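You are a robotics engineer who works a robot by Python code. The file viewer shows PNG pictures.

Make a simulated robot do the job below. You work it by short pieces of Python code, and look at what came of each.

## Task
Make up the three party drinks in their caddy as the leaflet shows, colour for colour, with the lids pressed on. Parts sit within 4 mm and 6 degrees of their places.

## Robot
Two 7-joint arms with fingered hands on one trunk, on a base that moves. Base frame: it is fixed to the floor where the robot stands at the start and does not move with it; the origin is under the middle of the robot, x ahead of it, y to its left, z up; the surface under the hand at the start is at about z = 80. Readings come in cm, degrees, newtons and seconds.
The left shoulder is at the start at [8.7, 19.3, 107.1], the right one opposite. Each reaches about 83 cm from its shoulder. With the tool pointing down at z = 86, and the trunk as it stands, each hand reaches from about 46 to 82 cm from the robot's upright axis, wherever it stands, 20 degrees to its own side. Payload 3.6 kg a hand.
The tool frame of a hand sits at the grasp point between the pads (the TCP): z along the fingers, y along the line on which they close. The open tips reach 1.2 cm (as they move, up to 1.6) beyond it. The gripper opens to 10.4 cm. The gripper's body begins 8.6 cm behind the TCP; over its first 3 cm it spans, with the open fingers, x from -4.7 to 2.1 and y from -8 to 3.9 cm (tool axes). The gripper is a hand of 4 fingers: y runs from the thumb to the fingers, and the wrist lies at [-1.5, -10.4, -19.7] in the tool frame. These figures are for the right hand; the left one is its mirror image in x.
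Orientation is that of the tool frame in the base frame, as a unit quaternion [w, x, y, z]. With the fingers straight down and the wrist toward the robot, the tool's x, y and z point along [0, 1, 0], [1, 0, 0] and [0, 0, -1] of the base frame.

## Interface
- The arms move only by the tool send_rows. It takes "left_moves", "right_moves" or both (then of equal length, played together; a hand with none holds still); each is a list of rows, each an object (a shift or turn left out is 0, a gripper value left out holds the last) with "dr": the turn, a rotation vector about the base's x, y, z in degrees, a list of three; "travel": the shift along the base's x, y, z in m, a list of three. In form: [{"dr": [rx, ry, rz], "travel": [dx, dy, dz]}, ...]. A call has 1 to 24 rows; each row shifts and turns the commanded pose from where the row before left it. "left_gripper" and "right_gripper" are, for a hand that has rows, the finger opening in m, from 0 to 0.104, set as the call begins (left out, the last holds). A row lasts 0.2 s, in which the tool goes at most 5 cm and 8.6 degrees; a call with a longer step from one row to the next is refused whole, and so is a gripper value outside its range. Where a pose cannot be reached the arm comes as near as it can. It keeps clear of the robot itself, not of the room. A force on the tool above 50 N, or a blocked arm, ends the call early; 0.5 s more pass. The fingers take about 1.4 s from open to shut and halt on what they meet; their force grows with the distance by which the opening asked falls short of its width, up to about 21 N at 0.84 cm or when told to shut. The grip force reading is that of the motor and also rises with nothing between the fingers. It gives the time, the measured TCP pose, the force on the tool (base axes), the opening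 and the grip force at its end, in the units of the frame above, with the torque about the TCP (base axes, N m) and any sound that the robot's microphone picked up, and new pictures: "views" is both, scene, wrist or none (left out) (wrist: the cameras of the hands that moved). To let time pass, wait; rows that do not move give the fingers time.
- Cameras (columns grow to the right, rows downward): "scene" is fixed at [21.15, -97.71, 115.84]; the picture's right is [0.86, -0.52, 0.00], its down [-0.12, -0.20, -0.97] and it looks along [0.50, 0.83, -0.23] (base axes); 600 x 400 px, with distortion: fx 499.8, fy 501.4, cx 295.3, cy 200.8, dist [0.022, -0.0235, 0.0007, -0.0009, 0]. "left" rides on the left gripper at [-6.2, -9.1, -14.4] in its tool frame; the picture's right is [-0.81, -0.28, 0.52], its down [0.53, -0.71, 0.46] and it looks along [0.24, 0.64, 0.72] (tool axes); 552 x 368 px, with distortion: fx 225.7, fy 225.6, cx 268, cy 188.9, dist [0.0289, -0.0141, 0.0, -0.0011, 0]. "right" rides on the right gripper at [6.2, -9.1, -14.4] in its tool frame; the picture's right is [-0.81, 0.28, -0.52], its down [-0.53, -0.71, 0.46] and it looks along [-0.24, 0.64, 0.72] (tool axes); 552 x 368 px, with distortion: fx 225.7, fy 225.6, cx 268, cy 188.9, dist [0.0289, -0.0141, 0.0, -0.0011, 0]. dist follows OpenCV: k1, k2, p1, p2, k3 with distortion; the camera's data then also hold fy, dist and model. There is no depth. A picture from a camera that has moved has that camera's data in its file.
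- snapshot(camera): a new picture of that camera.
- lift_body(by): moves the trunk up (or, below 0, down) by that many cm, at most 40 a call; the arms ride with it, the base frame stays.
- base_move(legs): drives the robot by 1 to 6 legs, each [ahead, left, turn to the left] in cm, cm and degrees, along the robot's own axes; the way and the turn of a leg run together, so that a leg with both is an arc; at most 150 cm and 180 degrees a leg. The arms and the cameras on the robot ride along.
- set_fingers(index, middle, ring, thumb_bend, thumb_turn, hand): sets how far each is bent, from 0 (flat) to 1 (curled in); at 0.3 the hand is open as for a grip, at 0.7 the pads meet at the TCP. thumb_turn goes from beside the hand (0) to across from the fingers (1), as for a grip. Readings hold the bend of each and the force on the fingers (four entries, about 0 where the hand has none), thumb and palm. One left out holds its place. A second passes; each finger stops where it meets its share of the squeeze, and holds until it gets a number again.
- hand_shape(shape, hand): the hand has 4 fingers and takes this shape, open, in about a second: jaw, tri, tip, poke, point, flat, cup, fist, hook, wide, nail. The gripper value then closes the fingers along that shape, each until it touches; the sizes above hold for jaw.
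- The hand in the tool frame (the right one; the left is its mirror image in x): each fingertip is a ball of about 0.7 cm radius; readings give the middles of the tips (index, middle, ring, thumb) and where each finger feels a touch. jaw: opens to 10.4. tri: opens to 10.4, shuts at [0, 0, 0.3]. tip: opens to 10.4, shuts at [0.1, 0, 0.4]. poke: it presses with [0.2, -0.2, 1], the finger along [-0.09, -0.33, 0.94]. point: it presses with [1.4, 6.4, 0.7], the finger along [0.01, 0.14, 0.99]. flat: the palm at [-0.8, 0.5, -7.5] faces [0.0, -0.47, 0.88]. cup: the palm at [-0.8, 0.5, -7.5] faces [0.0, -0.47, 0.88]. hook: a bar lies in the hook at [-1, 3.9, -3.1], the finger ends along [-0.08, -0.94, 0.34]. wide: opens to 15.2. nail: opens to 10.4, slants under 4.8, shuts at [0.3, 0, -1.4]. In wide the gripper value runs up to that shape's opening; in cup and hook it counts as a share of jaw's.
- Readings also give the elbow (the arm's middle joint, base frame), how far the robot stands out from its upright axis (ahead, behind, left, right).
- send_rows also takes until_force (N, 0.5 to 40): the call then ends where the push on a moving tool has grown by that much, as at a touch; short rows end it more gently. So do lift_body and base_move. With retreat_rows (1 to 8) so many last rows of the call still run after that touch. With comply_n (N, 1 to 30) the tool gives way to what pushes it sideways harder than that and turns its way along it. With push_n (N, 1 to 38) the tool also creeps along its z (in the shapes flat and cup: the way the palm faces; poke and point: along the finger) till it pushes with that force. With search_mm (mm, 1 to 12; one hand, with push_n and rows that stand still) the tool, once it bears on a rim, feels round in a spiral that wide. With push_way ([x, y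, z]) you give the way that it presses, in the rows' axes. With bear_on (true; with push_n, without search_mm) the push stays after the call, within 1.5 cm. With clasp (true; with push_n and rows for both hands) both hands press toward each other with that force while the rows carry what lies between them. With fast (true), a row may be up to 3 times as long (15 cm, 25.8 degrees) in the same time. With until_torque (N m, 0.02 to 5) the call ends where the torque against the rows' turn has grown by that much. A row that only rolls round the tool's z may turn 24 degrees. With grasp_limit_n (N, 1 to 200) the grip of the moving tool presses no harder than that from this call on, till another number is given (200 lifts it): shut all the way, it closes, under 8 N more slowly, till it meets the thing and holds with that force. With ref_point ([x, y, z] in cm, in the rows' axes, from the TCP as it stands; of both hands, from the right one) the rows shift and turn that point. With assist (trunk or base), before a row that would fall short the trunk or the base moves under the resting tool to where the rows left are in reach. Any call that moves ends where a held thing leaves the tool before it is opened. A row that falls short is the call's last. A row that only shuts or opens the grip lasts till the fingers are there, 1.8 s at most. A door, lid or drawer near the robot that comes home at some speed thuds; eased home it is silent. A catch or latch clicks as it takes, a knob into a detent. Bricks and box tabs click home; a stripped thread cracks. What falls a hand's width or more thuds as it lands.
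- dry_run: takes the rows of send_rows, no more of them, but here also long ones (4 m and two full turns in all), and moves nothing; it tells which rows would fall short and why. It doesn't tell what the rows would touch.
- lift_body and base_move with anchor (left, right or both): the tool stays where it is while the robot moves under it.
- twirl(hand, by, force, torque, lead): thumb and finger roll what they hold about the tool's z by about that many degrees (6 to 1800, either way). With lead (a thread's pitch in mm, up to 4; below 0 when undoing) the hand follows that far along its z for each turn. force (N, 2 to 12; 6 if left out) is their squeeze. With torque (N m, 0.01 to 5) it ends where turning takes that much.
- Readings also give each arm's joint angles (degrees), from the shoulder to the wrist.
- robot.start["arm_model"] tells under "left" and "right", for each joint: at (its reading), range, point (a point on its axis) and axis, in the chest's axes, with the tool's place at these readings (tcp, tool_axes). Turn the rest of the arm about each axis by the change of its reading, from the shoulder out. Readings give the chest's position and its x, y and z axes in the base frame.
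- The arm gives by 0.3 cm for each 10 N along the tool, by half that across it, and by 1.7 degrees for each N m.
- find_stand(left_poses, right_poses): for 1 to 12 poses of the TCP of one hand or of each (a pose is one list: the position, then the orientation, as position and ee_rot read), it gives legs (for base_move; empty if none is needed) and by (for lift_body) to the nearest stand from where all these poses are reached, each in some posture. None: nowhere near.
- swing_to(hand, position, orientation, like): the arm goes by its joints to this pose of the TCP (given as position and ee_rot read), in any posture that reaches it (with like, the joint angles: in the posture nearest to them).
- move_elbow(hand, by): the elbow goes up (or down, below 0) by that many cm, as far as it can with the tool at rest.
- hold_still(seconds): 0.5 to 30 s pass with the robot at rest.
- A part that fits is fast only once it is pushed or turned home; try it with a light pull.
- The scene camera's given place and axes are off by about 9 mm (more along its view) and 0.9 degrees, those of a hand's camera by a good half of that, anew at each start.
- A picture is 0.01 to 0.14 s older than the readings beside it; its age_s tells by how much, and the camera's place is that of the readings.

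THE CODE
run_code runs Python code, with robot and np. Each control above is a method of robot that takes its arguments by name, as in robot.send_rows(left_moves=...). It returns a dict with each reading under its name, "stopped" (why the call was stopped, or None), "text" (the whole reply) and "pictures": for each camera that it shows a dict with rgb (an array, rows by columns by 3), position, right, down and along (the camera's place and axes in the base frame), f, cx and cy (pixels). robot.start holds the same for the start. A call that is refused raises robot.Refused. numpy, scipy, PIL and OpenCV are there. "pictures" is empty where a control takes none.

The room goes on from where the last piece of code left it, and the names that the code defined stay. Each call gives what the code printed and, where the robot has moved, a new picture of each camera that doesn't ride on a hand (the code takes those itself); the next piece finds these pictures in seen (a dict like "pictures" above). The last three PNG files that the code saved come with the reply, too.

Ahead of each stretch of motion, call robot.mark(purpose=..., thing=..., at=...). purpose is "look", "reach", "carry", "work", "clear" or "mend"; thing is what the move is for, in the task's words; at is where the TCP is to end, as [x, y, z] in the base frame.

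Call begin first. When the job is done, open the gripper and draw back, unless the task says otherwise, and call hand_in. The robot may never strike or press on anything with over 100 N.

Request:
begin()

```text
The code runs in /workdir/runs/start0.
time: 0.0
left_position: [45.28, 1.32, 104.54]
left_ee_rot: [0.0, 0.707, 0.707, 0.0]
left_wrist_force: [0.0, 0.6, 0.3]
left_wrist_torque: [0.0, -0.01, 0.01]
left_grip_width: 10.35
left_grip_force: 0.0
left_shape: jaw
left_bend: [0.3, 0.3, 0.3, 0.3, 0.97]
left_finger forces: [0.0, 0.0, 0.0, 0.1, 0.0, 0.0]
left_fingertips: [[-0.63, 5.85, 0.35], [1.11, 5.9, 0.38], [2.78, 5.97, -0.04], [0.01, -5.92, 0.18]]
left_joint angles: [131.9, 22.8, -62.5, 119.2, 72.0, -115.2, 85.8]
left_elbow: [38.0, 28.76, 112.28]
right_position: [40.29, -42.96, 110.77]
right_ee_rot: [0.0, 0.707, 0.707, 0.0]
right_wrist_force: [0.5, -0.2, 0.0]
right_wrist_torque: [0.01, 0.02, 0.01]
right_grip_width: 10.37
right_grip_force: 0.1
right_shape: jaw
right_bend: [0.3, 0.3, 0.3, 0.3, 0.97]
right_finger forces: [0.0, 0.1, 0.0, 0.0, 0.0, 0.0]
right_fingertips: [[0.62, 5.73, 0.3], [-1.07, 5.88, 0.4], [-2.83, 5.95, 0.06], [-0.09, -5.87, 0.21]]
right_joint angles: [43.6, 91.0, 37.9, 107.0, 93.9, -99.6, 17.9]
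right_elbow: [10.73, -50.2, 109.64]
trunk travel left (down, up): [-30.0, 23.6]
robot x, y, heading: [0.02, -0.09, -0.2]
stands out: [52.9, 28.4, 35.8, 56.3]
chest position: [7.0, -0.01, 108.05]
chest axes: [[0.8266, 0.0, -0.5628], [0.0, 1.0, 0.0], [0.5628, 0.0, 0.8266]]
at 0 s; pictures: scene
```

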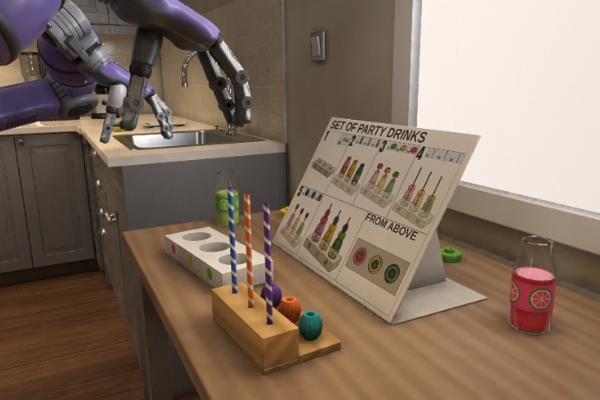

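```python
from PIL import Image
import cv2, json
print(robot.start.keys())
P={}
for c in ['scene','left','right']:
    r=robot.snapshot(camera=c)
    p=r['pictures'][c]
    P[c]=p
    print(c,{k:v for k,v in p.items() if k!='rgb'})
    im=Image.fromarray(p['rgb'])
    im.resize((im.width*2,im.height*2),Image.LANCZOS).save(f'{c}0.png')
print(robot.start['arm_model'])
```

```text
dict_keys(['stopped', 'text', 'time', 'left_position', 'left_ee_rot', 'left_wrist_force', 'left_wrist_torque', 'left_grip_width', 'left_grip_force', 'left_shape', 'left_bend', 'left_finger forces', 'left_fingertips', 'left_joint angles', 'left_elbow', 'right_position', 'right_ee_rot', 'right_wrist_force', 'right_wrist_torque', 'right_grip_width', 'right_grip_force', 'right_shape', 'right_bend', 'right_finger forces', 'right_fingertips', 'right_joint angles', 'right_elbow', 'trunk travel left (down, up)', 'robot x, y, heading', 'stands out', 'chest position', 'chest axes', 'pictures', 'arm_model'])
scene {'position': array([ 21.15, -97.71, 115.84]), 'right': array([ 0.8572, -0.515 ,  0.    ]), 'down': array([-0.1195, -0.1988, -0.9727]), 'along': array([ 0.501 ,  0.8338, -0.232 ]), 'f': 499.8, 'cx': 295.3, 'cy': 200.8, 'fy': 501.4, 'dist': array([ 0.022 , -0.0235,  0.0007, -0.0009,  0.    ]), 'model': 'radial', 'age_s': 0.032}
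left {'position': array([ 36.11,  -4.93, 118.97]), 'right': array([-0.2755, -0.8103, -0.5173]), 'down': array([-0.7133,  0.5331, -0.455 ]), 'along': array([ 0.6444,  0.2436, -0.7248]), 'f': 225.7, 'cx': 268.0, 'cy': 188.9, 'fy': 225.6, 'dist': array([ 0.0289, -0.0141,  0.    , -0.0011,  0.    ]), 'model': 'radial', 'age_s': 0.051}
right {'position': array([ 31.27, -36.81, 125.09]), 'right': array([ 0.2758, -0.8116,  0.5151]), 'down': array([-0.7139, -0.5318, -0.4556]), 'along': array([ 0.6436, -0.2421, -0.7261]), 'f': 225.7, 'cx': 268.0, 'cy': 188.9, 'fy': 225.6, 'dist': array([ 0.0289, -0.0141,  0.    , -0.0011,  0.    ]), 'model': 'radial', 'age_s': 0.024}
{'left': {'at': [131.94, 22.76, -62.48, 119.18, 72.0, -115.17, 85.78], 'range': [[-66.0, 170.0], [-23.0, 147.0], [-147.0, 147.0], [2.0, 144.0], [-164.0, 164.0], [-115.0, 115.0], [-172.0, 172.0]], 'point': [[2.0, 12.46, 0.0], [2.0, 19.26, 0.0], [8.42, 22.88, 5.77], [23.25, 28.94, 20.9], [21.4, 20.45, 25.12], [13.94, 2.77, 29.04], [19.15, 2.77, 27.27]], 'axis': [[0.0, -1.0, 0.0], [-0.6683, 0.0, 0.7439], [-0.686, -0.3868, -0.6163], [0.7256, -0.4261, -0.5403], [0.3813, 0.9026, -0.1998], [-0.3206, -0.0736, -0.9444], [-0.9469, 0.0, 0.3215]], 'slides': [False, False, False, False, False, False, False], 'tcp': [33.67, 1.27, 18.61], 'tool_axes': [[0.0, 1.0, 0.0], [0.8266, 0.0, 0.5628], [0.5628, 0.0, -0.8266]]}, 'right': {'at': [43.6, 91.02, 37.94, 107.0, 93.94, -99.58, 17.9], 'range': [[-66.0, 170.0], [-23.0, 147.0], [-147.0, 147.0], [2.0, 144.0], [-164.0, 164.0], [-115.0, 115.0], [-172.0, 172.0]], 'point': [[2.0, -12.46, 0.0], [2.0, -19.26, 0.0], [1.89, -28.62, 0.12], [2.05, -50.42, 3.29], [3.47, -50.41, 12.85], [6.29, -44.48, 31.3], [11.5, -44.48, 29.53]], 'axis': [[0.0, -1.0, 0.0], [-0.7241, 0.0, -0.6897], [-0.0122, -0.9998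, 0.0129], [-0.989, 0.014, 0.1469], [0.1442, 0.3028, 0.9421], [0.0991, -0.9517, 0.2907], [0.9468, 0.0004, -0.3218]], 'slides': [False, False, False, False, False, False, False], 'tcp': [26.02, -42.98, 20.86], 'tool_axes': [[-0.0003, 1.0, 0.0003], [0.8268, 0.0001, 0.5625], [0.5625, 0.0004, -0.8268]]}}
at 0 s; pictures: scene0.png, left0.png, right0.png
```

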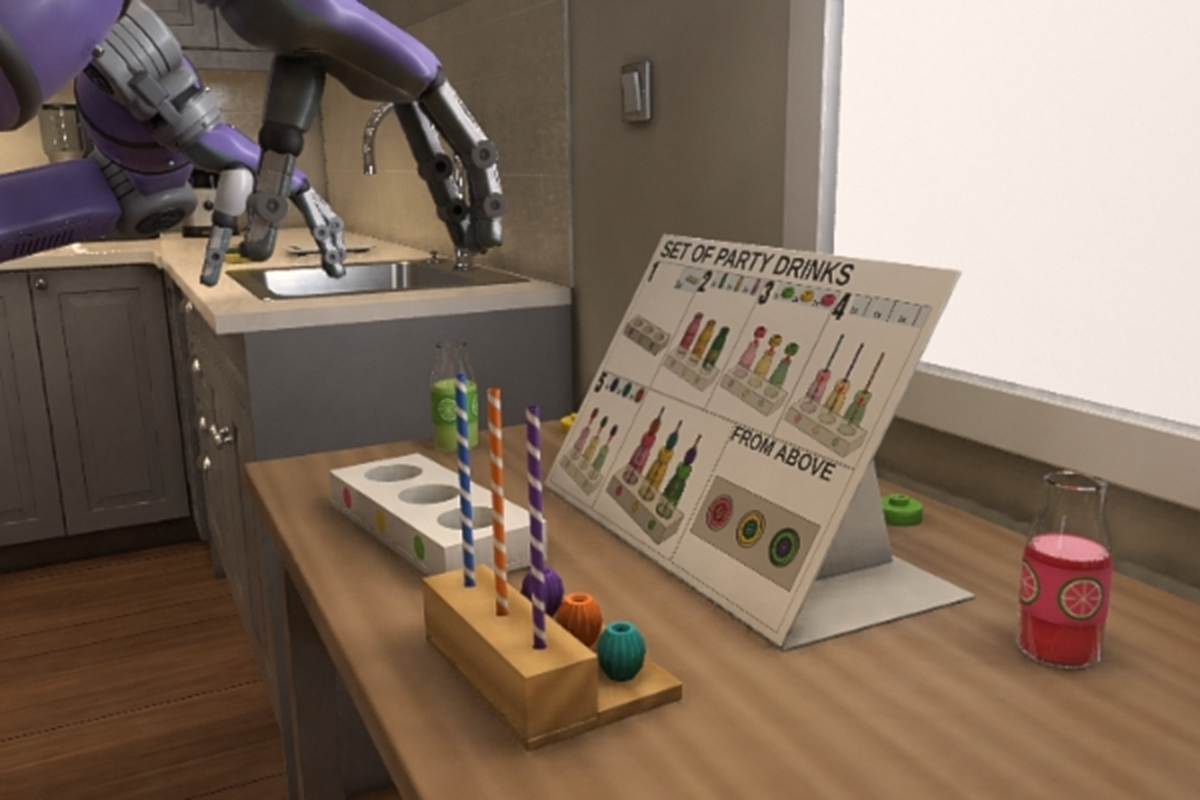

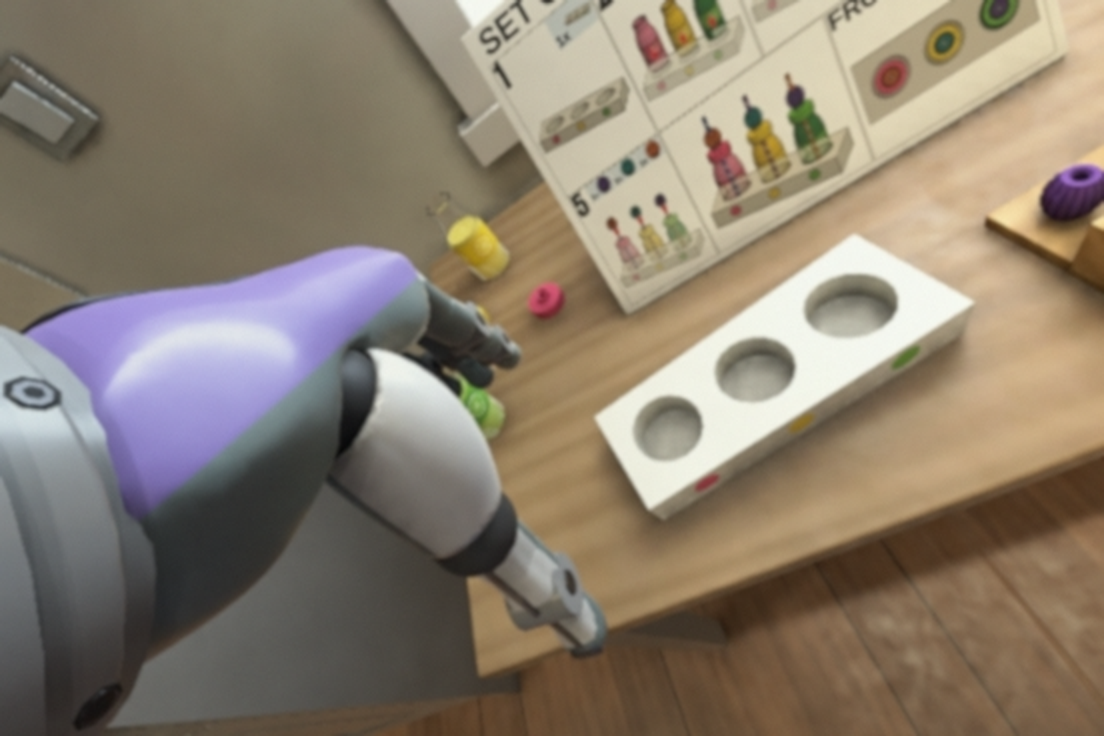

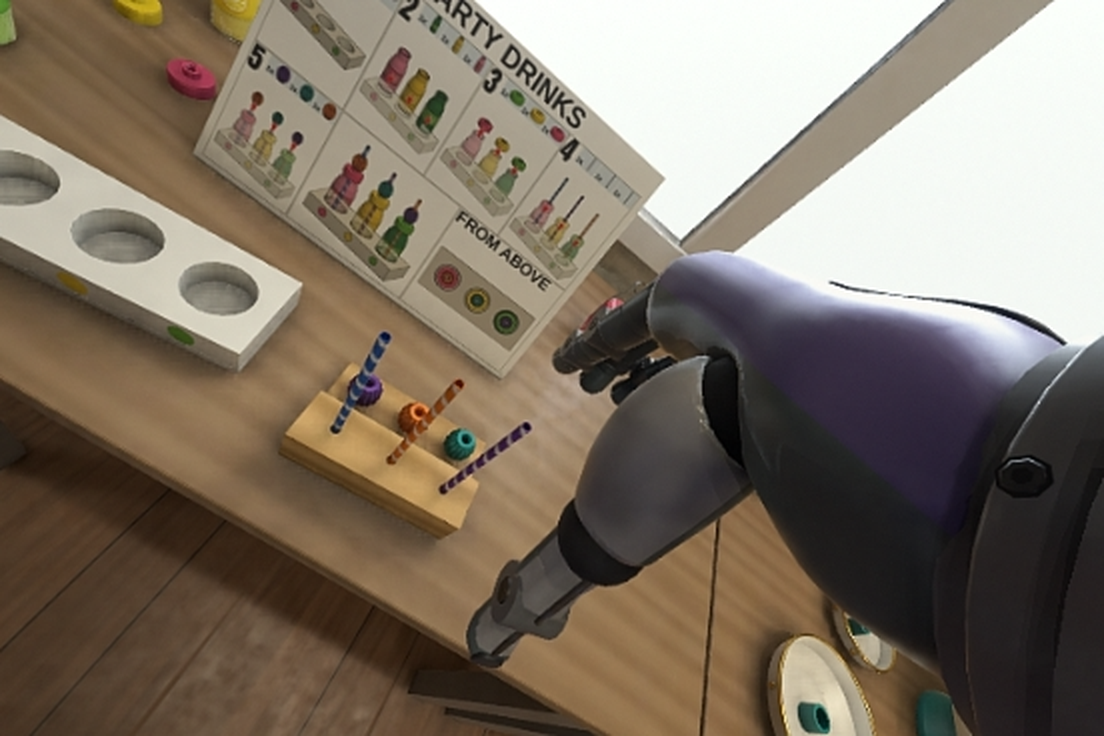

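```python
def crop(p,box,s,name):
    im=Image.fromarray(p['rgb'] if isinstance(p,dict) else p).crop(box)
    im=im.resize((int(im.width*s),int(im.height*s)),Image.BICUBIC); im.save(name); return im
crop(P['scene'],(265,105,490,330),5,'a.png')
crop(P['right'],(85,0,340,195),5,'b.png')
crop(P['left'],(220,0,552,165),4,'c.png')
```

```text
at 0 s; pictures: a.png, b.png, c.png
```

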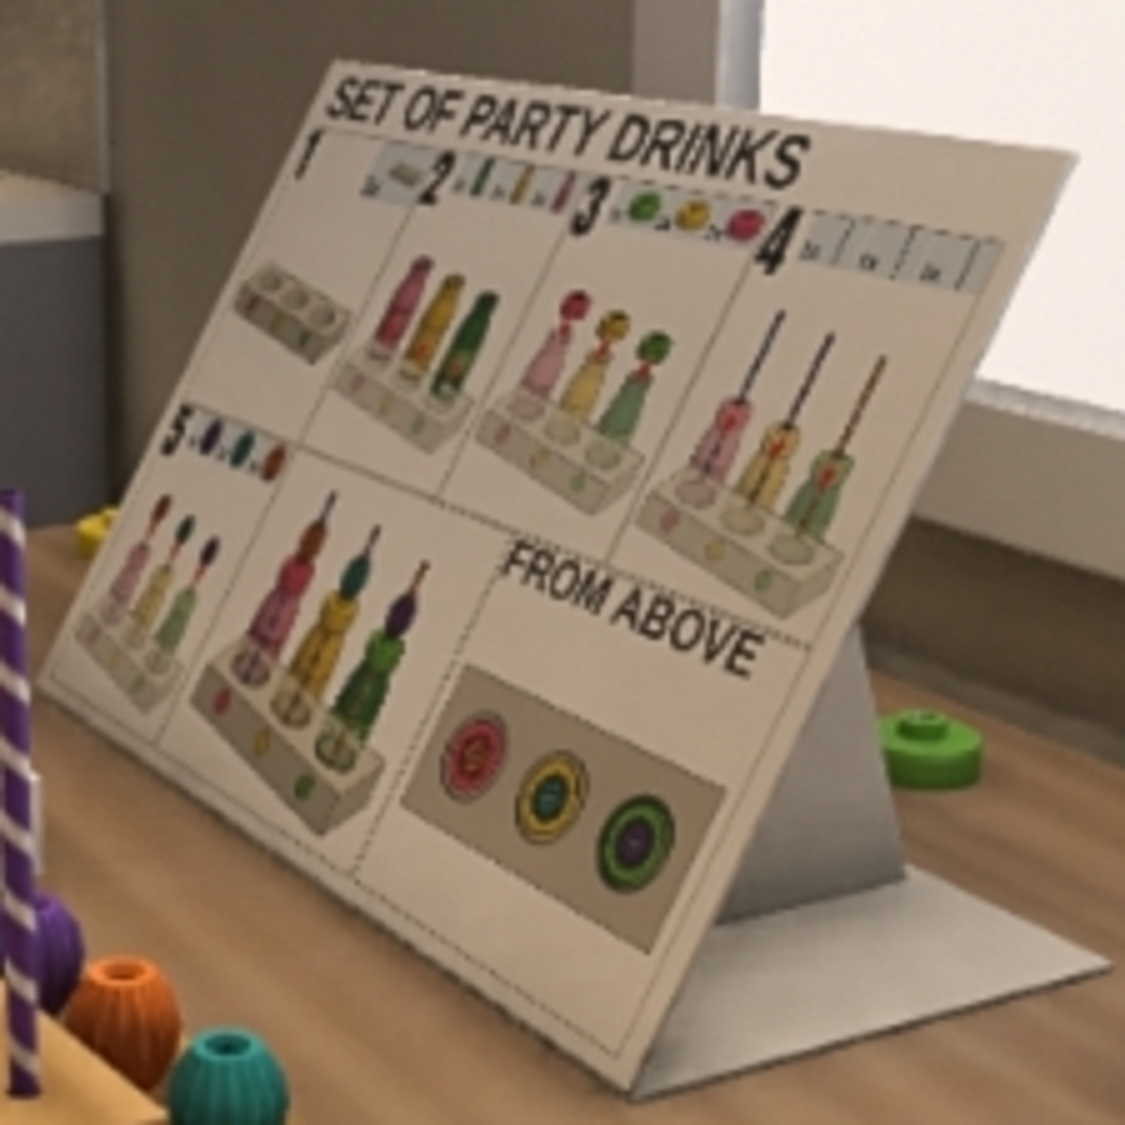

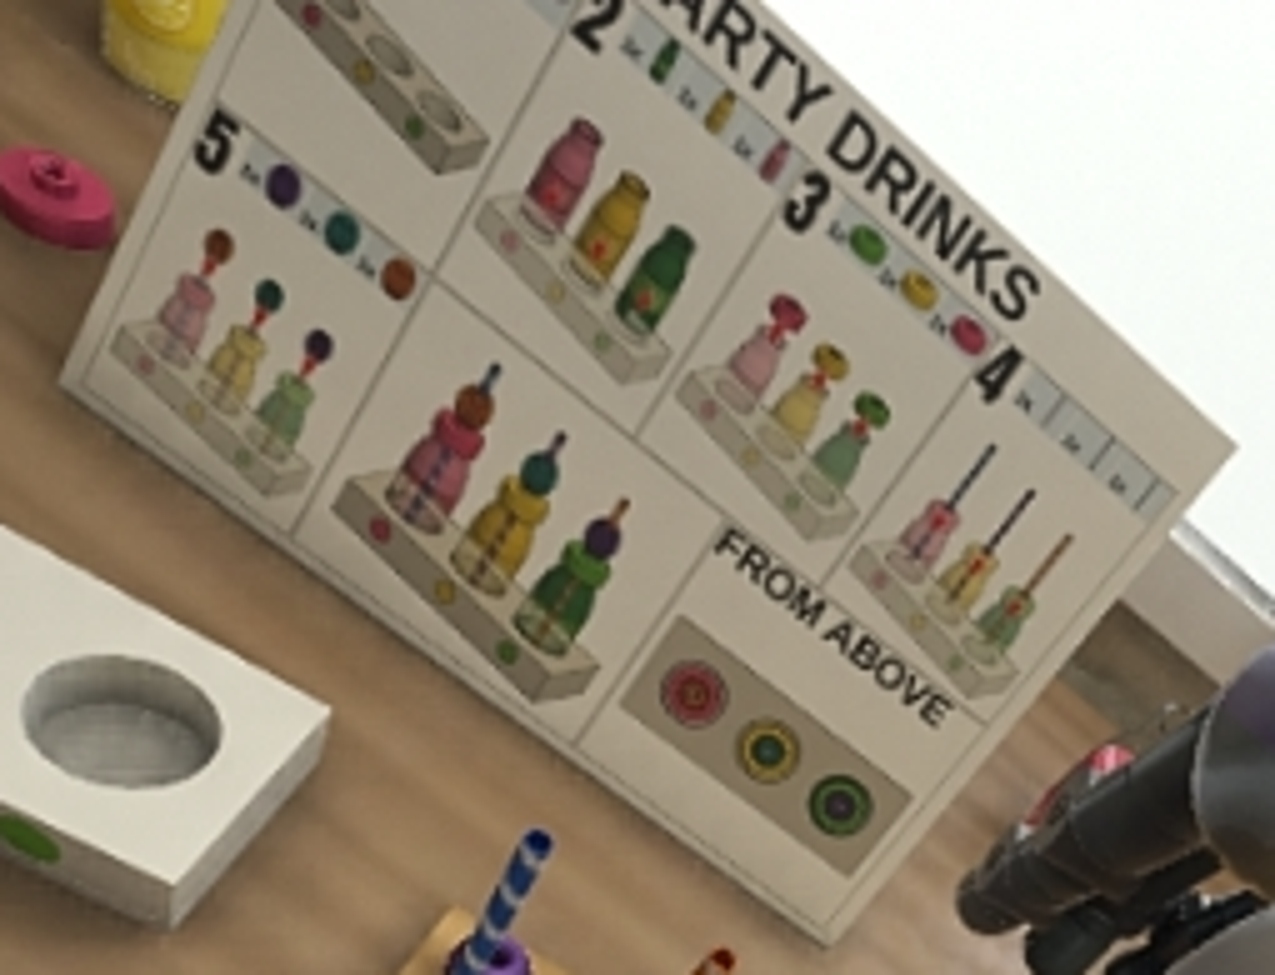

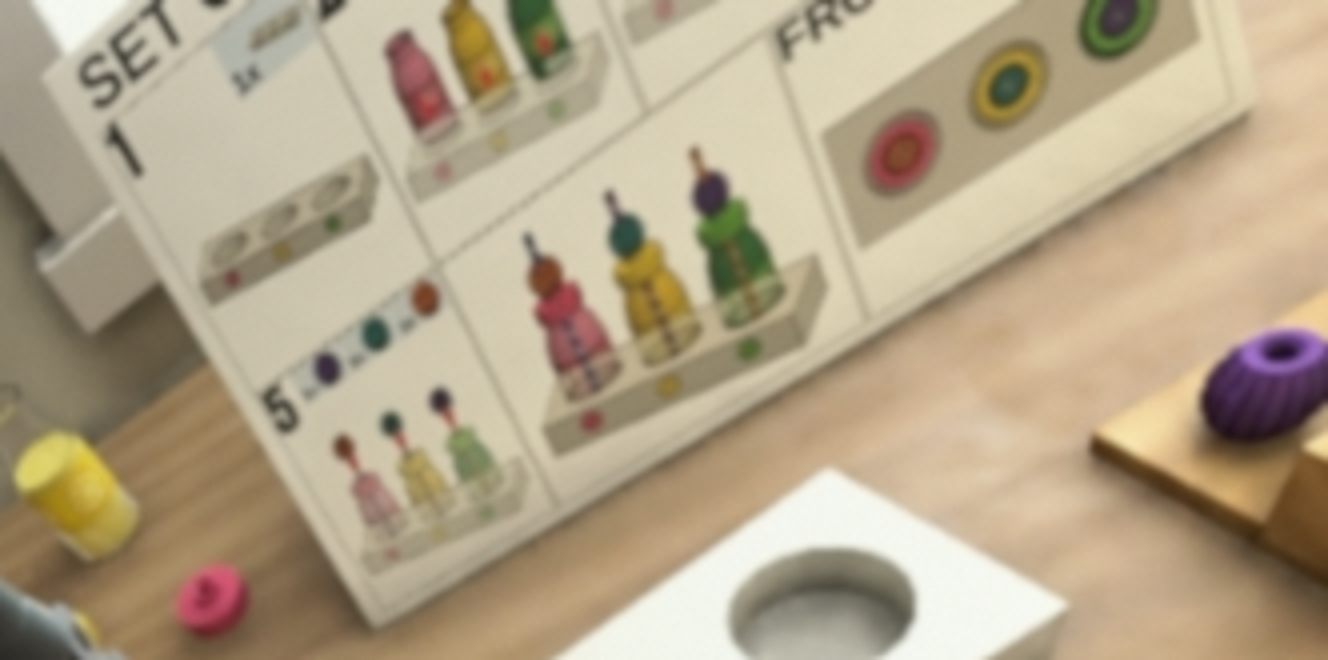

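```python
from PIL import ImageDraw
from scipy.spatial.transform import Rotation as Rot
from scipy.optimize import least_squares
def gcrop(p,box,s,name,step=10,pts=None):
    rgb=p['rgb'] if isinstance(p,dict) else p
    im=Image.fromarray(rgb).crop(box)
    im=im.resize((int(im.width*s),int(im.height*s)),Image.BICUBIC)
    d=ImageDraw.Draw(im)
    x0,y0,x1,y1=box
    for x in range((x0//step+1)*step,x1,step):
        X=(x-x0+0.5)*s
        d.line([(X,0),(X,8)],fill=(255,255,0)); d.text((X+2,8),str(x),fill=(255,255,0))
        for y in range((y0//step+1)*step,y1,step):
            Y=(y-y0+0.5)*s
            d.ellipse([X-1,Y-1,X+1,Y+1],fill=(0,255,255))
    for y in range((y0//step+1)*step,y1,step):
        Y=(y-y0+0.5)*s
        d.line([(0,Y),(8,Y)],fill=(255,255,0)); d.text((10,Y-5),str(y),fill=(255,255,0))
    if pts is not None:
        for (u,v) in pts:
            X=(u-x0+0.5)*s;Y=(v-y0+0.5)*s
            d.ellipse([X-1.5,Y-1.5,X+1.5,Y+1.5],fill=(255,0,0))
    im.save(name); return im
def Kd(p): return np.array([[p['f'],0,p['cx']],[0,p['fy'],p['cy']],[0,0,1.]]),np.array(p['dist'],float)
def Rc(p):
    M=np.array([p['right'],p['down'],p['along']]).T
    U,_,Vt=np.linalg.svd(M); return U@Vt
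def ray(p,uv):
    K,D=Kd(p)
    n=cv2.undistortPoints(np.array([[uv]],float),K,D)[0,0]
    d=Rc(p)@np.array([n[0],n[1],1.]); return np.array(p['position'],float),d/np.linalg.norm(d)
def onz(p,uv,z):
    o,d=ray(p,uv); return o+d*(z-o[2])/d[2]
def proj(p,X):
    X=np.atleast_2d(np.array(X,float)); K,D=Kd(p)
    c=(X-np.array(p['position']))@Rc(p)
    x=c[:,0]/c[:,2];y=c[:,1]/c[:,2];r2=x*x+y*y
    k=1+D[0]*r2+D[1]*r2*r2+D[4]*r2**3
    xd=x*k+2*D[2]*x*y+D[3]*(r2+2*x*x); yd=y*k+D[2]*(r2+2*y*y)+2*D[3]*x*y
    return np.stack([K[0,0]*xd+K[0,2],K[1,1]*yd+K[1,2]],1)
def tri(obs):
    A=np.zeros((3,3));b=np.zeros(3)
    for p,uv in obs:
        o,d=ray(p,uv);M=np.eye(3)-np.outer(d,d);A+=M;b+=M@o
    X=np.linalg.solve(A,b)
    return X,[np.round(proj(p,X)[0]-uv,1) for p,uv in obs]
np.set_printoptions(precision=2,suppress=True,linewidth=160)
gcrop(P['scene'],(150,160,350,390),5,'a.png')
gcrop(P['right'],(0,0,280,280),4.5,'b.png')
gcrop(P['left'],(200,80,552,300),4,'c.png')
```

```text
at 0 s; pictures: a.png, b.png, c.png
```

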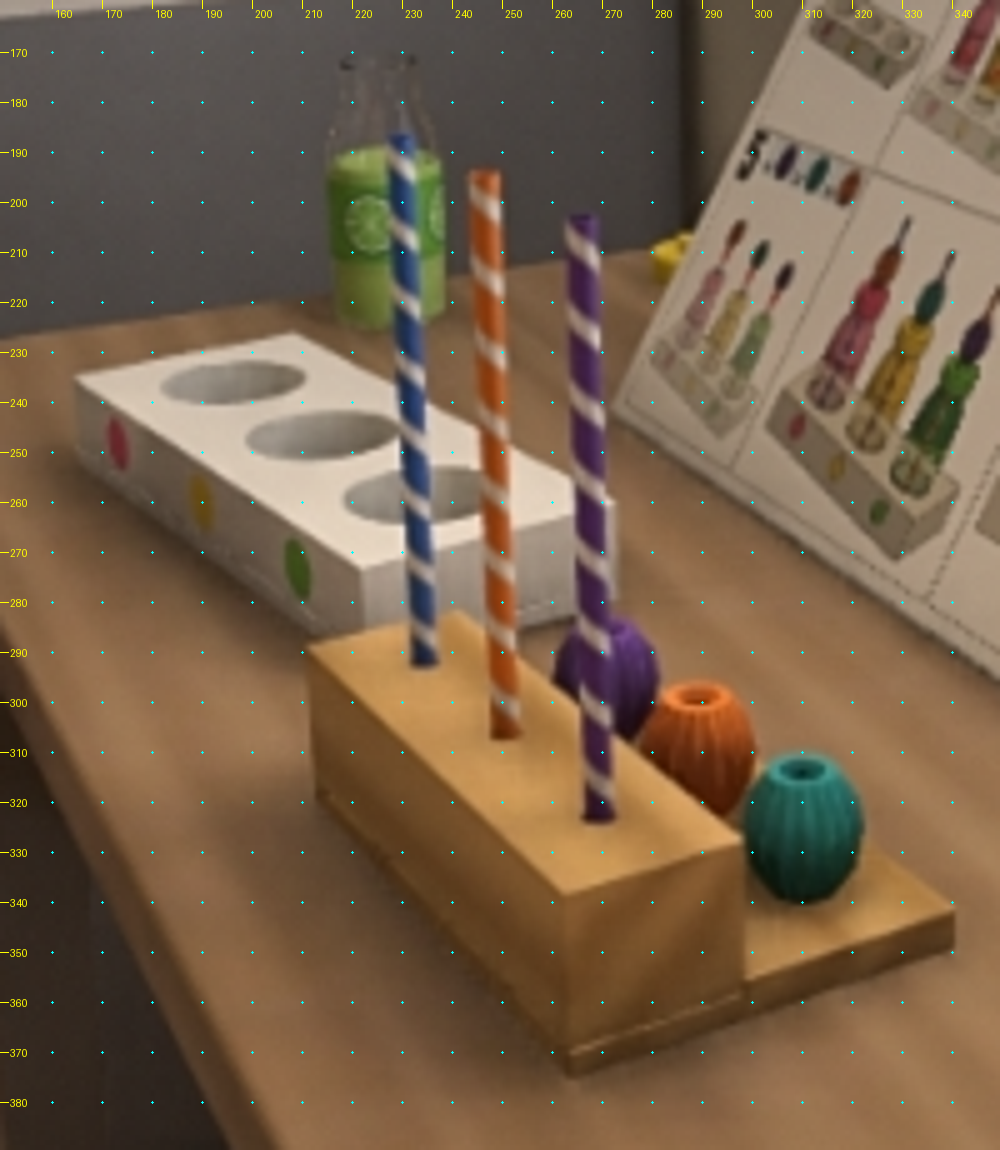

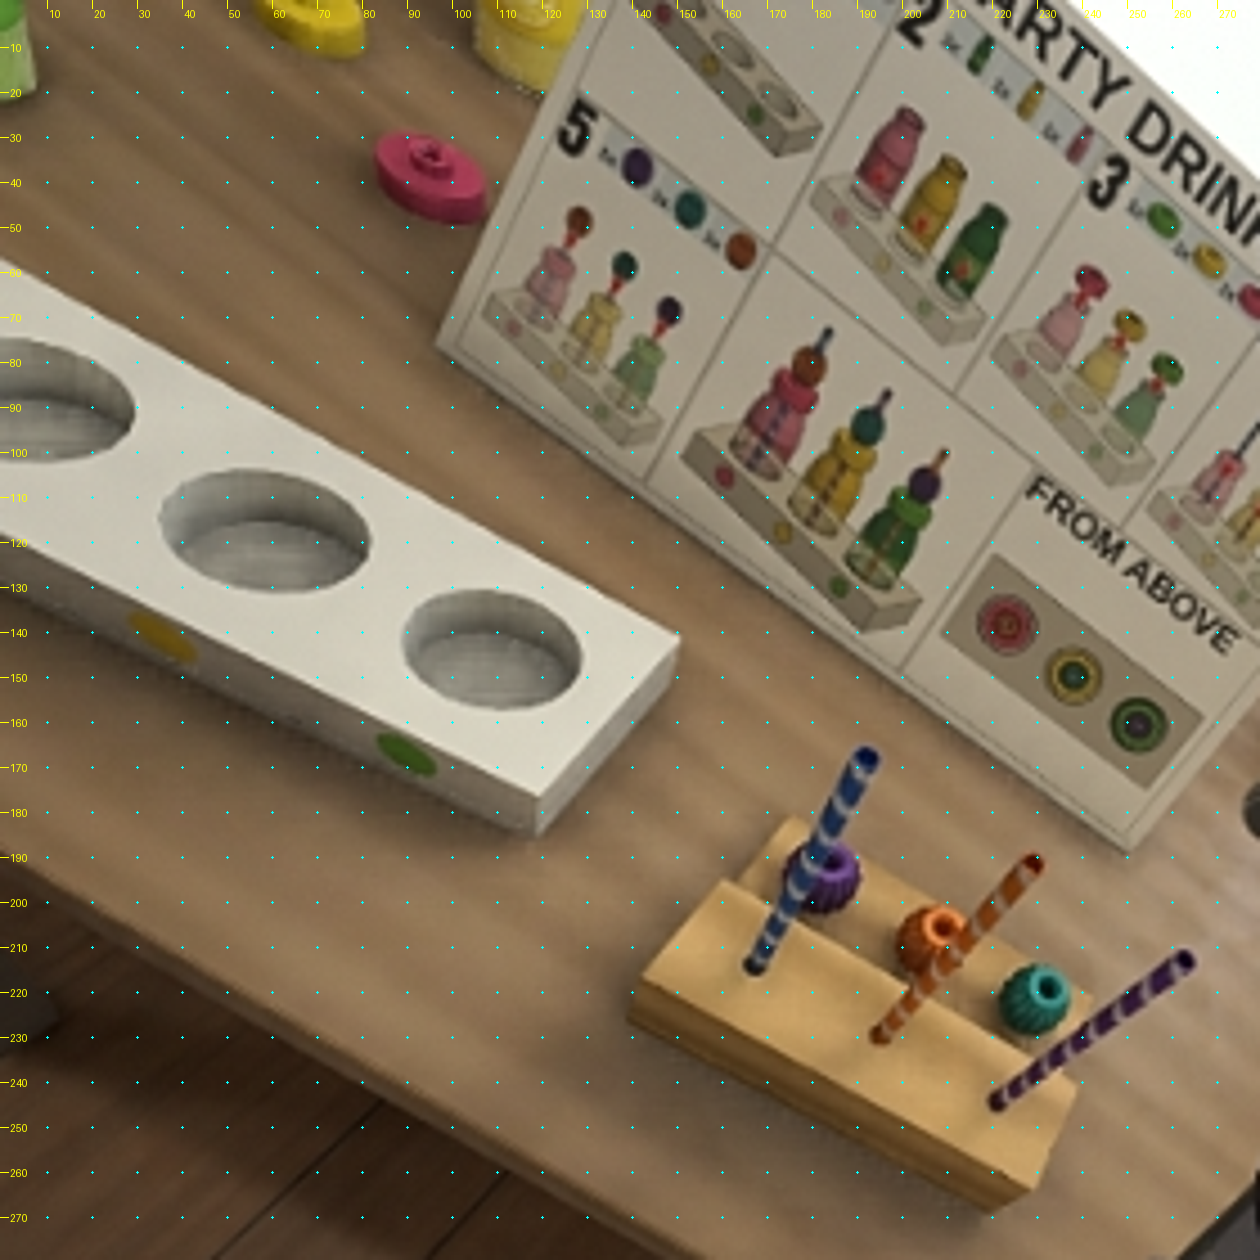

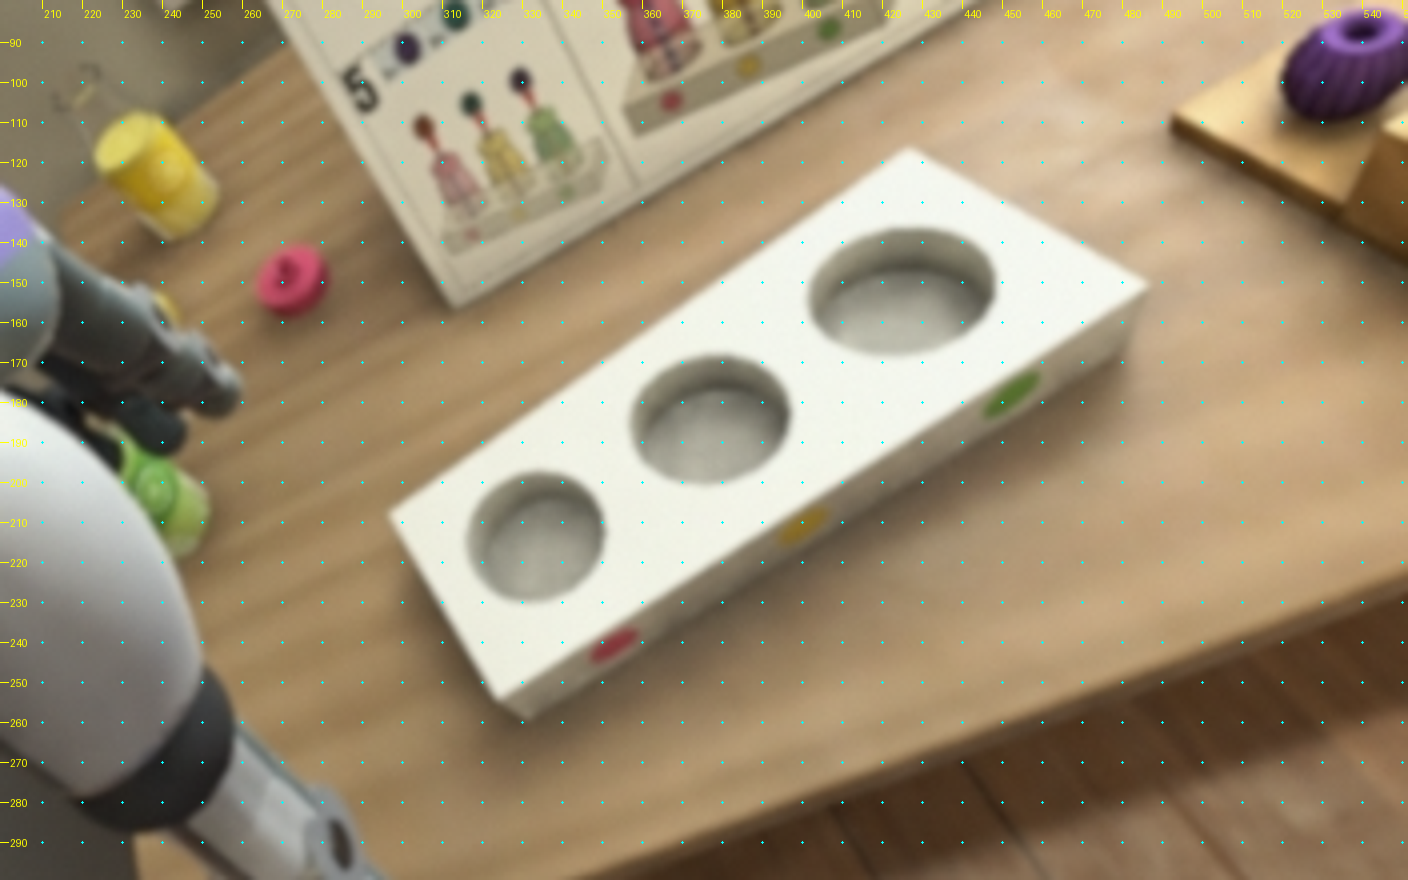

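```python
S0,L0,R0=P['scene'],P['left'],P['right']
obsS=dict(cFL=(164.5,234.9),cBL=(208.9,226.1),cFR=(221.9,273.3),cBR=(272.3,259.9),hP=(196.1,235.9),hY=(214.1,246.5),
 stB=(229.7,186.5),stO=(246.5,193.9),stP=(265.9,202.5),sbB=(234.3,292.1),sbO=(250.5,306.7),sbP=(269.3,323.3),bO=(289.1,298.3),bT=(310.1,313.1),
 kFL=(210.9,289.1),kBL=(241.1,281.9),kFR=(262.5,338.1),kBR=(297.9,327.1),dP=(173.1,248.3),dY=(189.9,260.1),dG=(209.1,273.1),lBL=(271.9,241.9),lBR=(391.3,324.3),lTR=(480.2,135.3),lTL=(331.3,116.5))
obsR=dict(cFR=(118.8,176.4),cBR=(150.8,141.1),hY=(58.4,117.3),hG=(108.8,143.9),dY=(35.7,141.3),dG=(89.9,167.1),stB=(192.2,168.2),stO=(229.1,191.3),stP=(262.8,212.8),
 sbB=(167.1,214.4),sbO=(194.8,229.7),sbP=(221.1,244.6),bO=(209.1,205.5),bT=(231.9,219.3),bP=(184.4,191.3),kFL=(142.2,216.2),kBL=(159.9,195.1),kFR=(229.1,263.7),kBR=(239.1,241.1),lidP=(95.5,33.5),lBL=(96.4,76.2),lBR=(250.4,189.1),lTR=(332.3,88.5))
obsL=dict(cFL=(323.8,254.3),cBL=(296.5,208.3),cBR=(426.5,116.3),cFR=(487,150.8),hP=(333.5,213.5),hY=(377.3,184.3),hG=(425,152),dP=(353,241),dY=(400.3,211),dG=(452.3,178.3),bP=(539.5,87.5),lidP=(271.5,146.5),lBL=(313.5,156.8),lBR=(533.5,27.3),lTL=(229.8,18.5))
views=[('scene',S0,obsS),('right',R0,obsR),('left',L0,obsL)]
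names=sorted(set(obsS)|set(obsR)|set(obsL))
for n in names:
    o=[(p,ob[n]) for c,p,ob in views if n in ob]
    if len(o)>1: print(n,*tri(o))
def corr(p,e):
    # e: 3 transl (cam axes, cm), 3 rot (cam axes, deg)
    q=dict(p);R=Rc(p);q['position']=np.array(p['position'])+R@e[:3]
    R2=R@Rot.from_rotvec(np.radians(e[3:])).as_matrix()
    q['right'],q['down'],q['along']=R2.T;return q
CAL={'scene':np.zeros(6),'left':np.zeros(6),'right':np.zeros(6)}
SIG={'scene':np.array([.5,.5,.8,.55,.55,.55]),'left':np.array([.3,.3,.4,.3,.3,.3]),'right':np.array([.3,.3,.4,.3,.3,.3])}
def bundle(views,extra=None,sig=0.5):
    cnt={}
    for c,p,ob in views:
        for n in ob: cnt[n]=cnt.get(n,0)+1
    names=sorted(n for n in cnt if cnt[n]>1)
    X0=[tri([(p,ob[n]) for c,p,ob in views if n in ob])[0] for n in names]
    cams=['scene','left','right']
    def f(x):
        E={c:x[6*i:6*i+6] for i,c in enumerate(cams)};X=dict(zip(names,x[18:].reshape(-1,3)))
        r=[E[c]/SIG[c] for c in cams]
        for c,p,ob in views:
            ns=[n for n in ob if n in X]
            r.append(((proj(corr(p,E[c]),[X[n] for n in ns])-np.array([ob[n] for n in ns]))/sig).ravel())
        if extra: r.append(np.array(extra(X,E)))
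        return np.concatenate(r)
    s=least_squares(f,np.r_[np.zeros(18),np.ravel(X0)],loss='soft_l1')
    return {c:s.x[6*i:6*i+6] for i,c in enumerate(cams)},dict(zip(names,s.x[18:].reshape(-1,3))),s
def ex(X,E):
    r=[]
    for g in (['cFL','cBL','cFR','cBR','hP','hY','hG'],['kFL','kBL','kFR','kBR','sbB','sbO','sbP'],['lBL','lBR'],['lTL','lTR'],['bO','bT','bP'],['dP','dY','dG']):
        z=np.array([X[n][2] for n in g]); r+=list((z-z.mean())/0.05)
    return r
E,X,s=bundle(views,ex)
print(E,np.sqrt(np.mean(s.fun**2)))
for n in X: print(n,X[n])
```

```text
bO [ 54.58 -39.97  85.43] [array([-1.3,  0.9]), array([ 0.8, -0.8])]
bP [ 55.4  -34.51  83.87] [array([ 0.5, -0.7]), array([0.9, 1. ])]
bT [ 54.66 -45.34  85.3 ] [array([-1.9,  1.3]), array([ 1.1, -1.1])]
cBL [59.08  2.78 84.76] [array([-1.1,  0.8]), array([-0.6, -1.5])]
cBR [ 61.08 -23.28  84.51] [array([0. , 2.1]), array([-1.6, -2.3]), array([ 2.3, -1.6])]
cFL [49.12  1.95 84.71] [array([-0.5,  0.2]), array([-0.3, -0.7])]
cFR [ 51.14 -24.    84.4 ] [array([0.2, 1.5]), array([-1.4, -1.8]), array([ 2.5, -1. ])]
dG [ 50.73 -19.25  82.9 ] [array([0.4, 1.5]), array([-2.2, -1.8]), array([ 2.2, -1.1])]
dP [49.39 -2.76 83.13] [array([-0.4,  0.2]), array([-0.2, -0.5])]
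dY [ 50.1  -11.13  82.89] [array([0.4, 1.3]), array([-2.8, -1.8]), array([ 1.6, -1. ])]
hG [ 56.02 -18.99  83.64] [array([ 0.2, -0.3]), array([0.2, 0.3])]
hP [54.32 -2.48 84.79] [array([-0.8,  0.5]), array([-0.4, -1. ])]
hY [ 55.01 -10.82  84.56] [array([-0.2,  1.6]), array([-2.2, -1.9]), array([ 1. , -1.5])]
kBL [ 51.03 -31.66  85.85] [array([-0.4,  0.2]), array([ 0.3, -0.3])]
kBR [ 50.99 -48.36  85.66] [array([-1.3,  0.9]), array([ 0.7, -0.8])]
kFL [ 46.23 -31.55  85.75] [array([ 0.1, -0.1]), array([-0.1,  0.1])]
kFR [ 46.14 -48.25  85.54] [array([-0.6,  0.4]), array([ 0.3, -0.4])]
lBL [70.69 -5.06 81.04] [array([-0.5,  2.2]), array([-2.1, -2.5]), array([ 0.8, -1.8])]
lBR [ 67.89 -47.    80.56] [array([-1.5,  3.3]), array([-0.1, -1.9]), array([ 2.1, -2.1])]
lTL [ 85.5   -5.76 107.59] [array([-0.8,  3.1]), array([-2.4, -4.4])]
lTR [ 81.95 -48.5  107.41] [array([-2.4,  5. ]), array([ 3.2, -2.7])]
lidP [81.19  2.69 81.37] [array([-0.1,  0.3]), array([-0.2, -0.3])]
sbB [ 48.58 -34.54  85.8 ] [array([-0.5,  0.3]), array([ 0.4, -0.4])]
sbO [ 48.6  -39.9   85.66] [array([-0.5,  0.3]), array([ 0.3, -0.4])]
sbP [ 48.56 -45.41  85.59] [array([-0.7,  0.4]), array([ 0.4, -0.5])]
stB [ 48.3  -34.69 101.6 ] [array([-0.6,  0.4]), array([ 0.6, -0.6])]
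stO [ 48.33 -39.95 101.54] [array([-0.7,  0.6]), array([ 0.7, -0.7])]
stP [ 48.34 -45.29 101.47] [array([-1. ,  0.9]), array([ 0.9, -0.9])]
{'scene': array([ 0.56,  0.33,  0.73, -0.49, -0.28,  0.78]), 'left': array([ 0.04,  0.02, -0.11,  0.22,  0.47,  0.23]), 'right': array([-0.02, -0.03, -0.32,  0.01,  0.16, -0.38])} 0.4390622792649902
bO [ 54.8  -40.03  84.63]
bP [ 54.83 -34.47  84.59]
bT [ 54.84 -45.5   84.62]
cBL [59.18  2.53 83.99]
cBR [ 61.04 -23.58  84.01]
cFL [49.18  1.77 83.99]
cFR [ 51.03 -24.31  83.99]
dG [ 50.65 -19.51  82.41]
dP [49.42 -3.03 82.4 ]
dY [ 50.04 -11.31  82.39]
hG [ 55.56 -19.2   84.01]
hP [54.4  -2.76 84.  ]
hY [ 54.98 -10.98  84.01]
kBL [ 51.23 -31.59  85.01]
kBR [ 51.1  -48.6   85.03]
kFL [ 46.35 -31.53  85.  ]
kFR [ 46.18 -48.53  85.01]
lBL [70.74 -5.21 80.35]
lBR [ 67.57 -47.45  80.32]
lTL [ 85.68  -6.24 106.72]
lTR [ 82.63 -48.43 106.67]
lidP [79.83  1.9  82.3 ]
sbB [ 48.75 -34.54  85.01]
sbO [ 48.71 -40.04  85.  ]
sbP [ 48.64 -45.65  85.  ]
stB [ 48.77 -34.56 100.74]
stO [ 48.75 -40.03 100.76]
stP [ 48.69 -45.55 100.77]
at 0 s; pictures: none, as the robot has not moved
```

```python
CAL=E
gcrop(P['scene'],(420,220,580,350),7,'a.png')
gcrop(P['scene'],(200,160,300,240),10,'b.png')
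gcrop(P['left'],(200,80,300,230),7,'c.png')
```

```text
at 0 s; pictures: a.png, b.png, c.png
```

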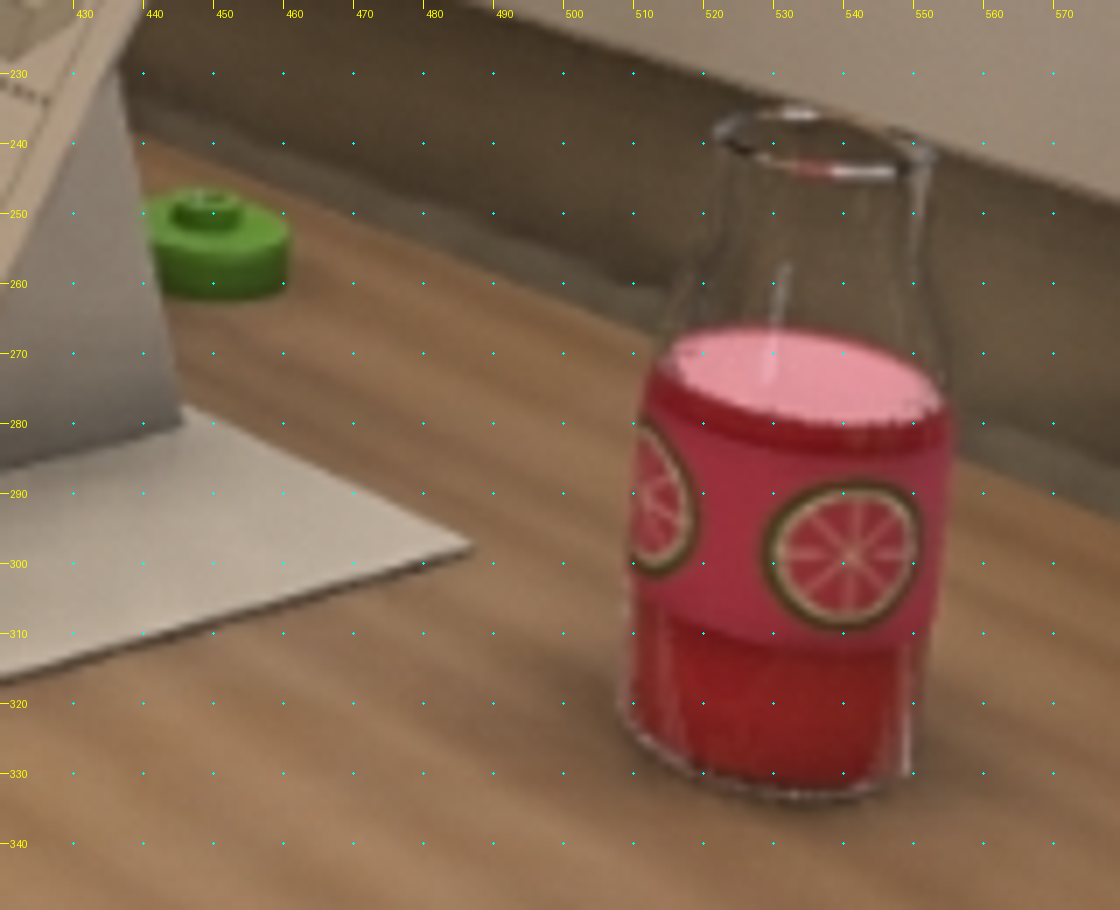

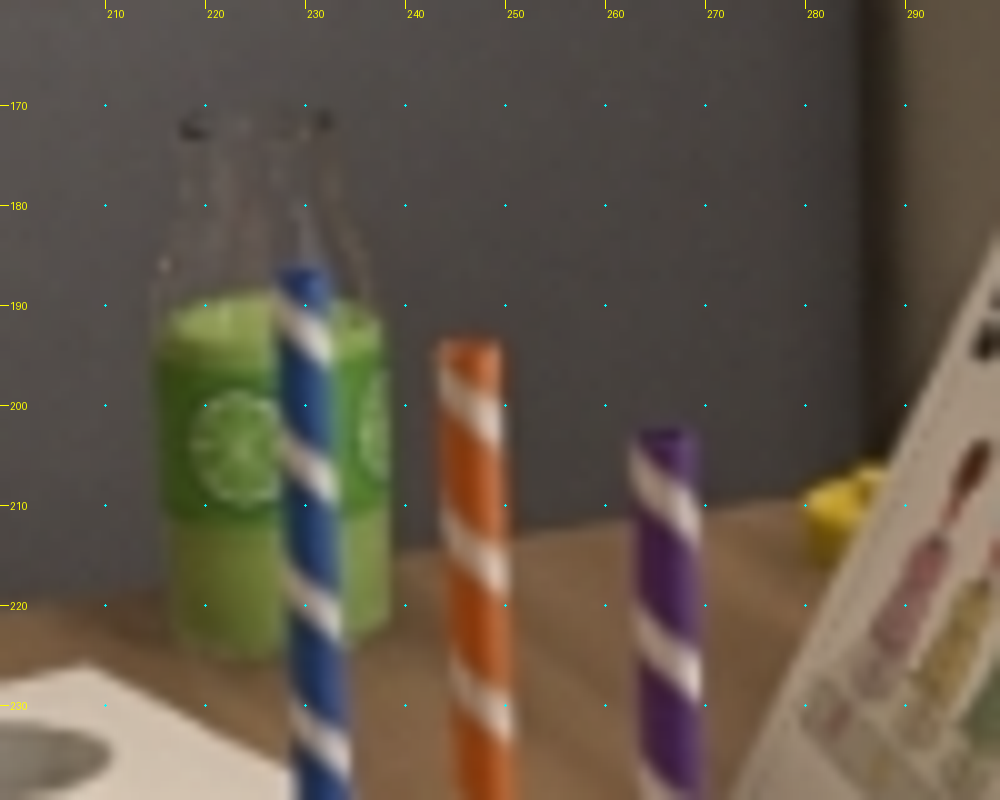

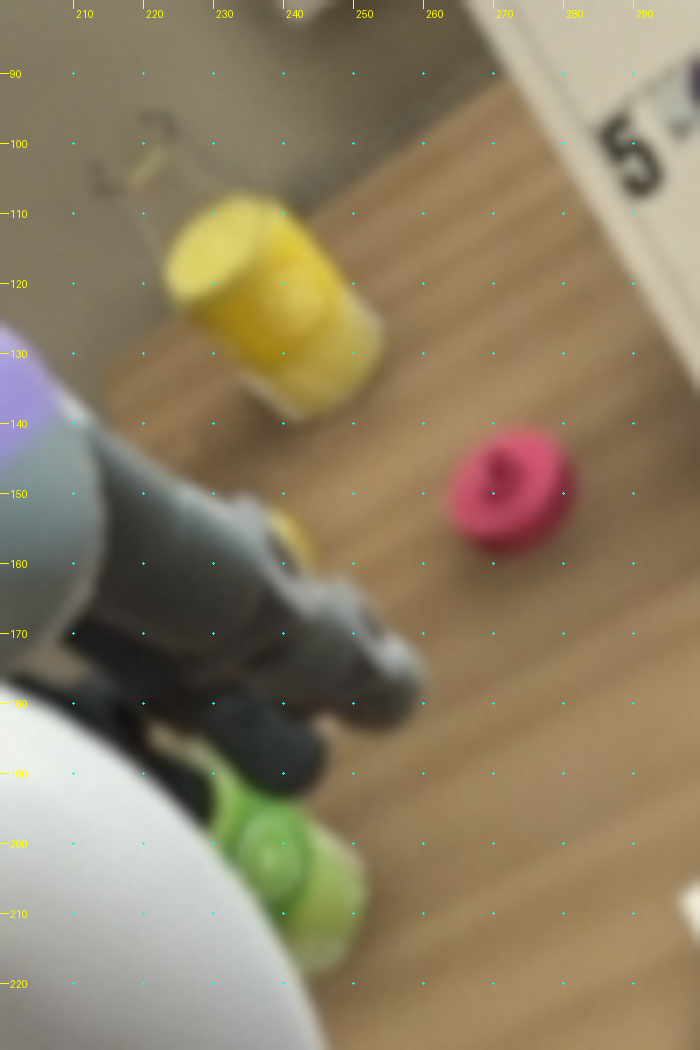

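```python
Sc,Lc,Rcc=corr(S0,CAL['scene']),corr(L0,CAL['left']),corr(R0,CAL['right'])
zt=80.2
def hgt(p,uv,xy):
    o,d=ray(p,uv);t=((np.array(xy[:2])-o[:2])@d[:2])/(d[:2]@d[:2]);return o+t*d
def wid(p,a,b,X):
    return np.linalg.norm(hgt(p,a,X)-hgt(p,b,X))
pb=onz(Sc,(529,324.5),zt);print('pink bottle',pb,'top',hgt(Sc,(537.5,240),pb),'liq',hgt(Sc,(534.5,273),pb),'w',wid(Sc,(510,290),(554.5,294),pb),'rim',wid(Sc,(521.5,238),(553.5,242),pb),'neck',wid(Sc,(523,246),(552,249),pb), 'shoulder',hgt(Sc,(536,255),pb))
gb=onz(Sc,(227.3,221.7),zt);print('green bottle',gb,'top',hgt(Sc,(225,172),gb),wid(Sc,(215,203),(238.5,203),gb),onz(Lc,(245,209),zt))
print('yellow bottle',onz(Lc,(245.5,131),zt),onz(Rcc,(116,11),zt))
gl=onz(Sc,(450,257.5),zt);print('green lid',gl,hgt(Sc,(449.5,252),gl),hgt(Sc,(449.3,248),gl),wid(Sc,(450,254),(461,254),gl)*2)
print('yellow lid',onz(Sc,(287,213),zt),onz(Rcc,(68,4),zt+0.8))
print('pink lid',onz(Rcc,(95,39),zt+1),onz(Lc,(272.5,149.7),zt+1))
print('table back', onz(Sc,(440,240),zt),onz(Sc,(579,293),zt),onz(Lc,(215,133),zt),onz(Lc,(272,90),zt))
print('table front-left',onz(Sc,(123,232),zt),onz(Lc,(239,338),zt),'front',onz(Sc,(205,399),zt), 'left', onz(Sc,(279,209.5),zt))
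print('leaflet foot',onz(Sc,(487,297.5),zt),onz(Sc,(446,277.5),zt))
print('hole dia',np.linalg.norm(onz(Sc,(181.5,236.8),84)-onz(Sc,(210.7,234.8),84)))
print('straw dia',wid(Sc,(263,230),(269.5,230),X['stP']),'bead',wid(Sc,(298,325),(322.2,325),X['bT']),'hole',wid(Sc,(307,313),(313.5,313),X['bT']),'beadbot',hgt(Sc,(310,337),X['bT']))
print('caddy bottom',hgt(Sc,(165.3,250),X['cFL']),hgt(Sc,(263.5,375.1),X['kFR']),hgt(Sc,(263.5,369.5),X['kFR']))
print('dishes',onz(Rcc,(408,350),81),onz(Rcc,(432,320),81))
```

```text
pink bottle [ 84.42 -57.89  80.2 ] top [ 84.39 -57.85  92.96] liq [ 84.42 -57.9   88.11] w 5.694493393779413 rim 3.9925151332718007 neck 3.620358924824546 shoulder [ 84.4  -57.86  90.77]
green bottle [69.06 15.55 80.2 ] top [69.09 15.54 92.89] 5.80687282197441 [69.12 14.83 80.2 ]
yellow bottle [95.29  7.35 80.2 ] [94.74  7.73 80.2 ]
green lid [ 95.96 -32.62  80.2 ] [ 95.86 -32.5   81.33] [ 95.8  -32.44  82.16] 4.128644912536805
yellow lid [85.72 14.31 80.2 ] [84.34 12.04 81.  ]
pink lid [79.47  1.74 81.2 ] [79.79  2.23 81.2 ]
table back [102.48 -23.84  80.2 ] [100.88 -55.56  80.2 ] [105.54  17.9   80.2 ] [104.54  -5.98  80.2 ]
table front-left [44.88 21.35 80.2 ] [44.76 22.87 80.2 ] front [ 38.31 -49.32  80.2 ] left [85.71 18.68 80.2 ]
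leaflet foot [ 86.85 -48.69  80.2 ] [ 87.6  -39.32  80.2 ]
hole dia 5.878982999191581
straw dia 0.7901934887437212 bead 3.2574622425434336 hole 0.8702464425991329 beadbot [ 54.83 -45.5   81.15]
caddy bottom [49.16  1.78 80.66] [ 46.15 -48.52  80.05] [ 46.17 -48.53  80.81]
dishes [  50.27 -105.1    81.  ] [  62.75 -118.93   81.  ]
at 0 s; pictures: none, as the robot has not moved
```

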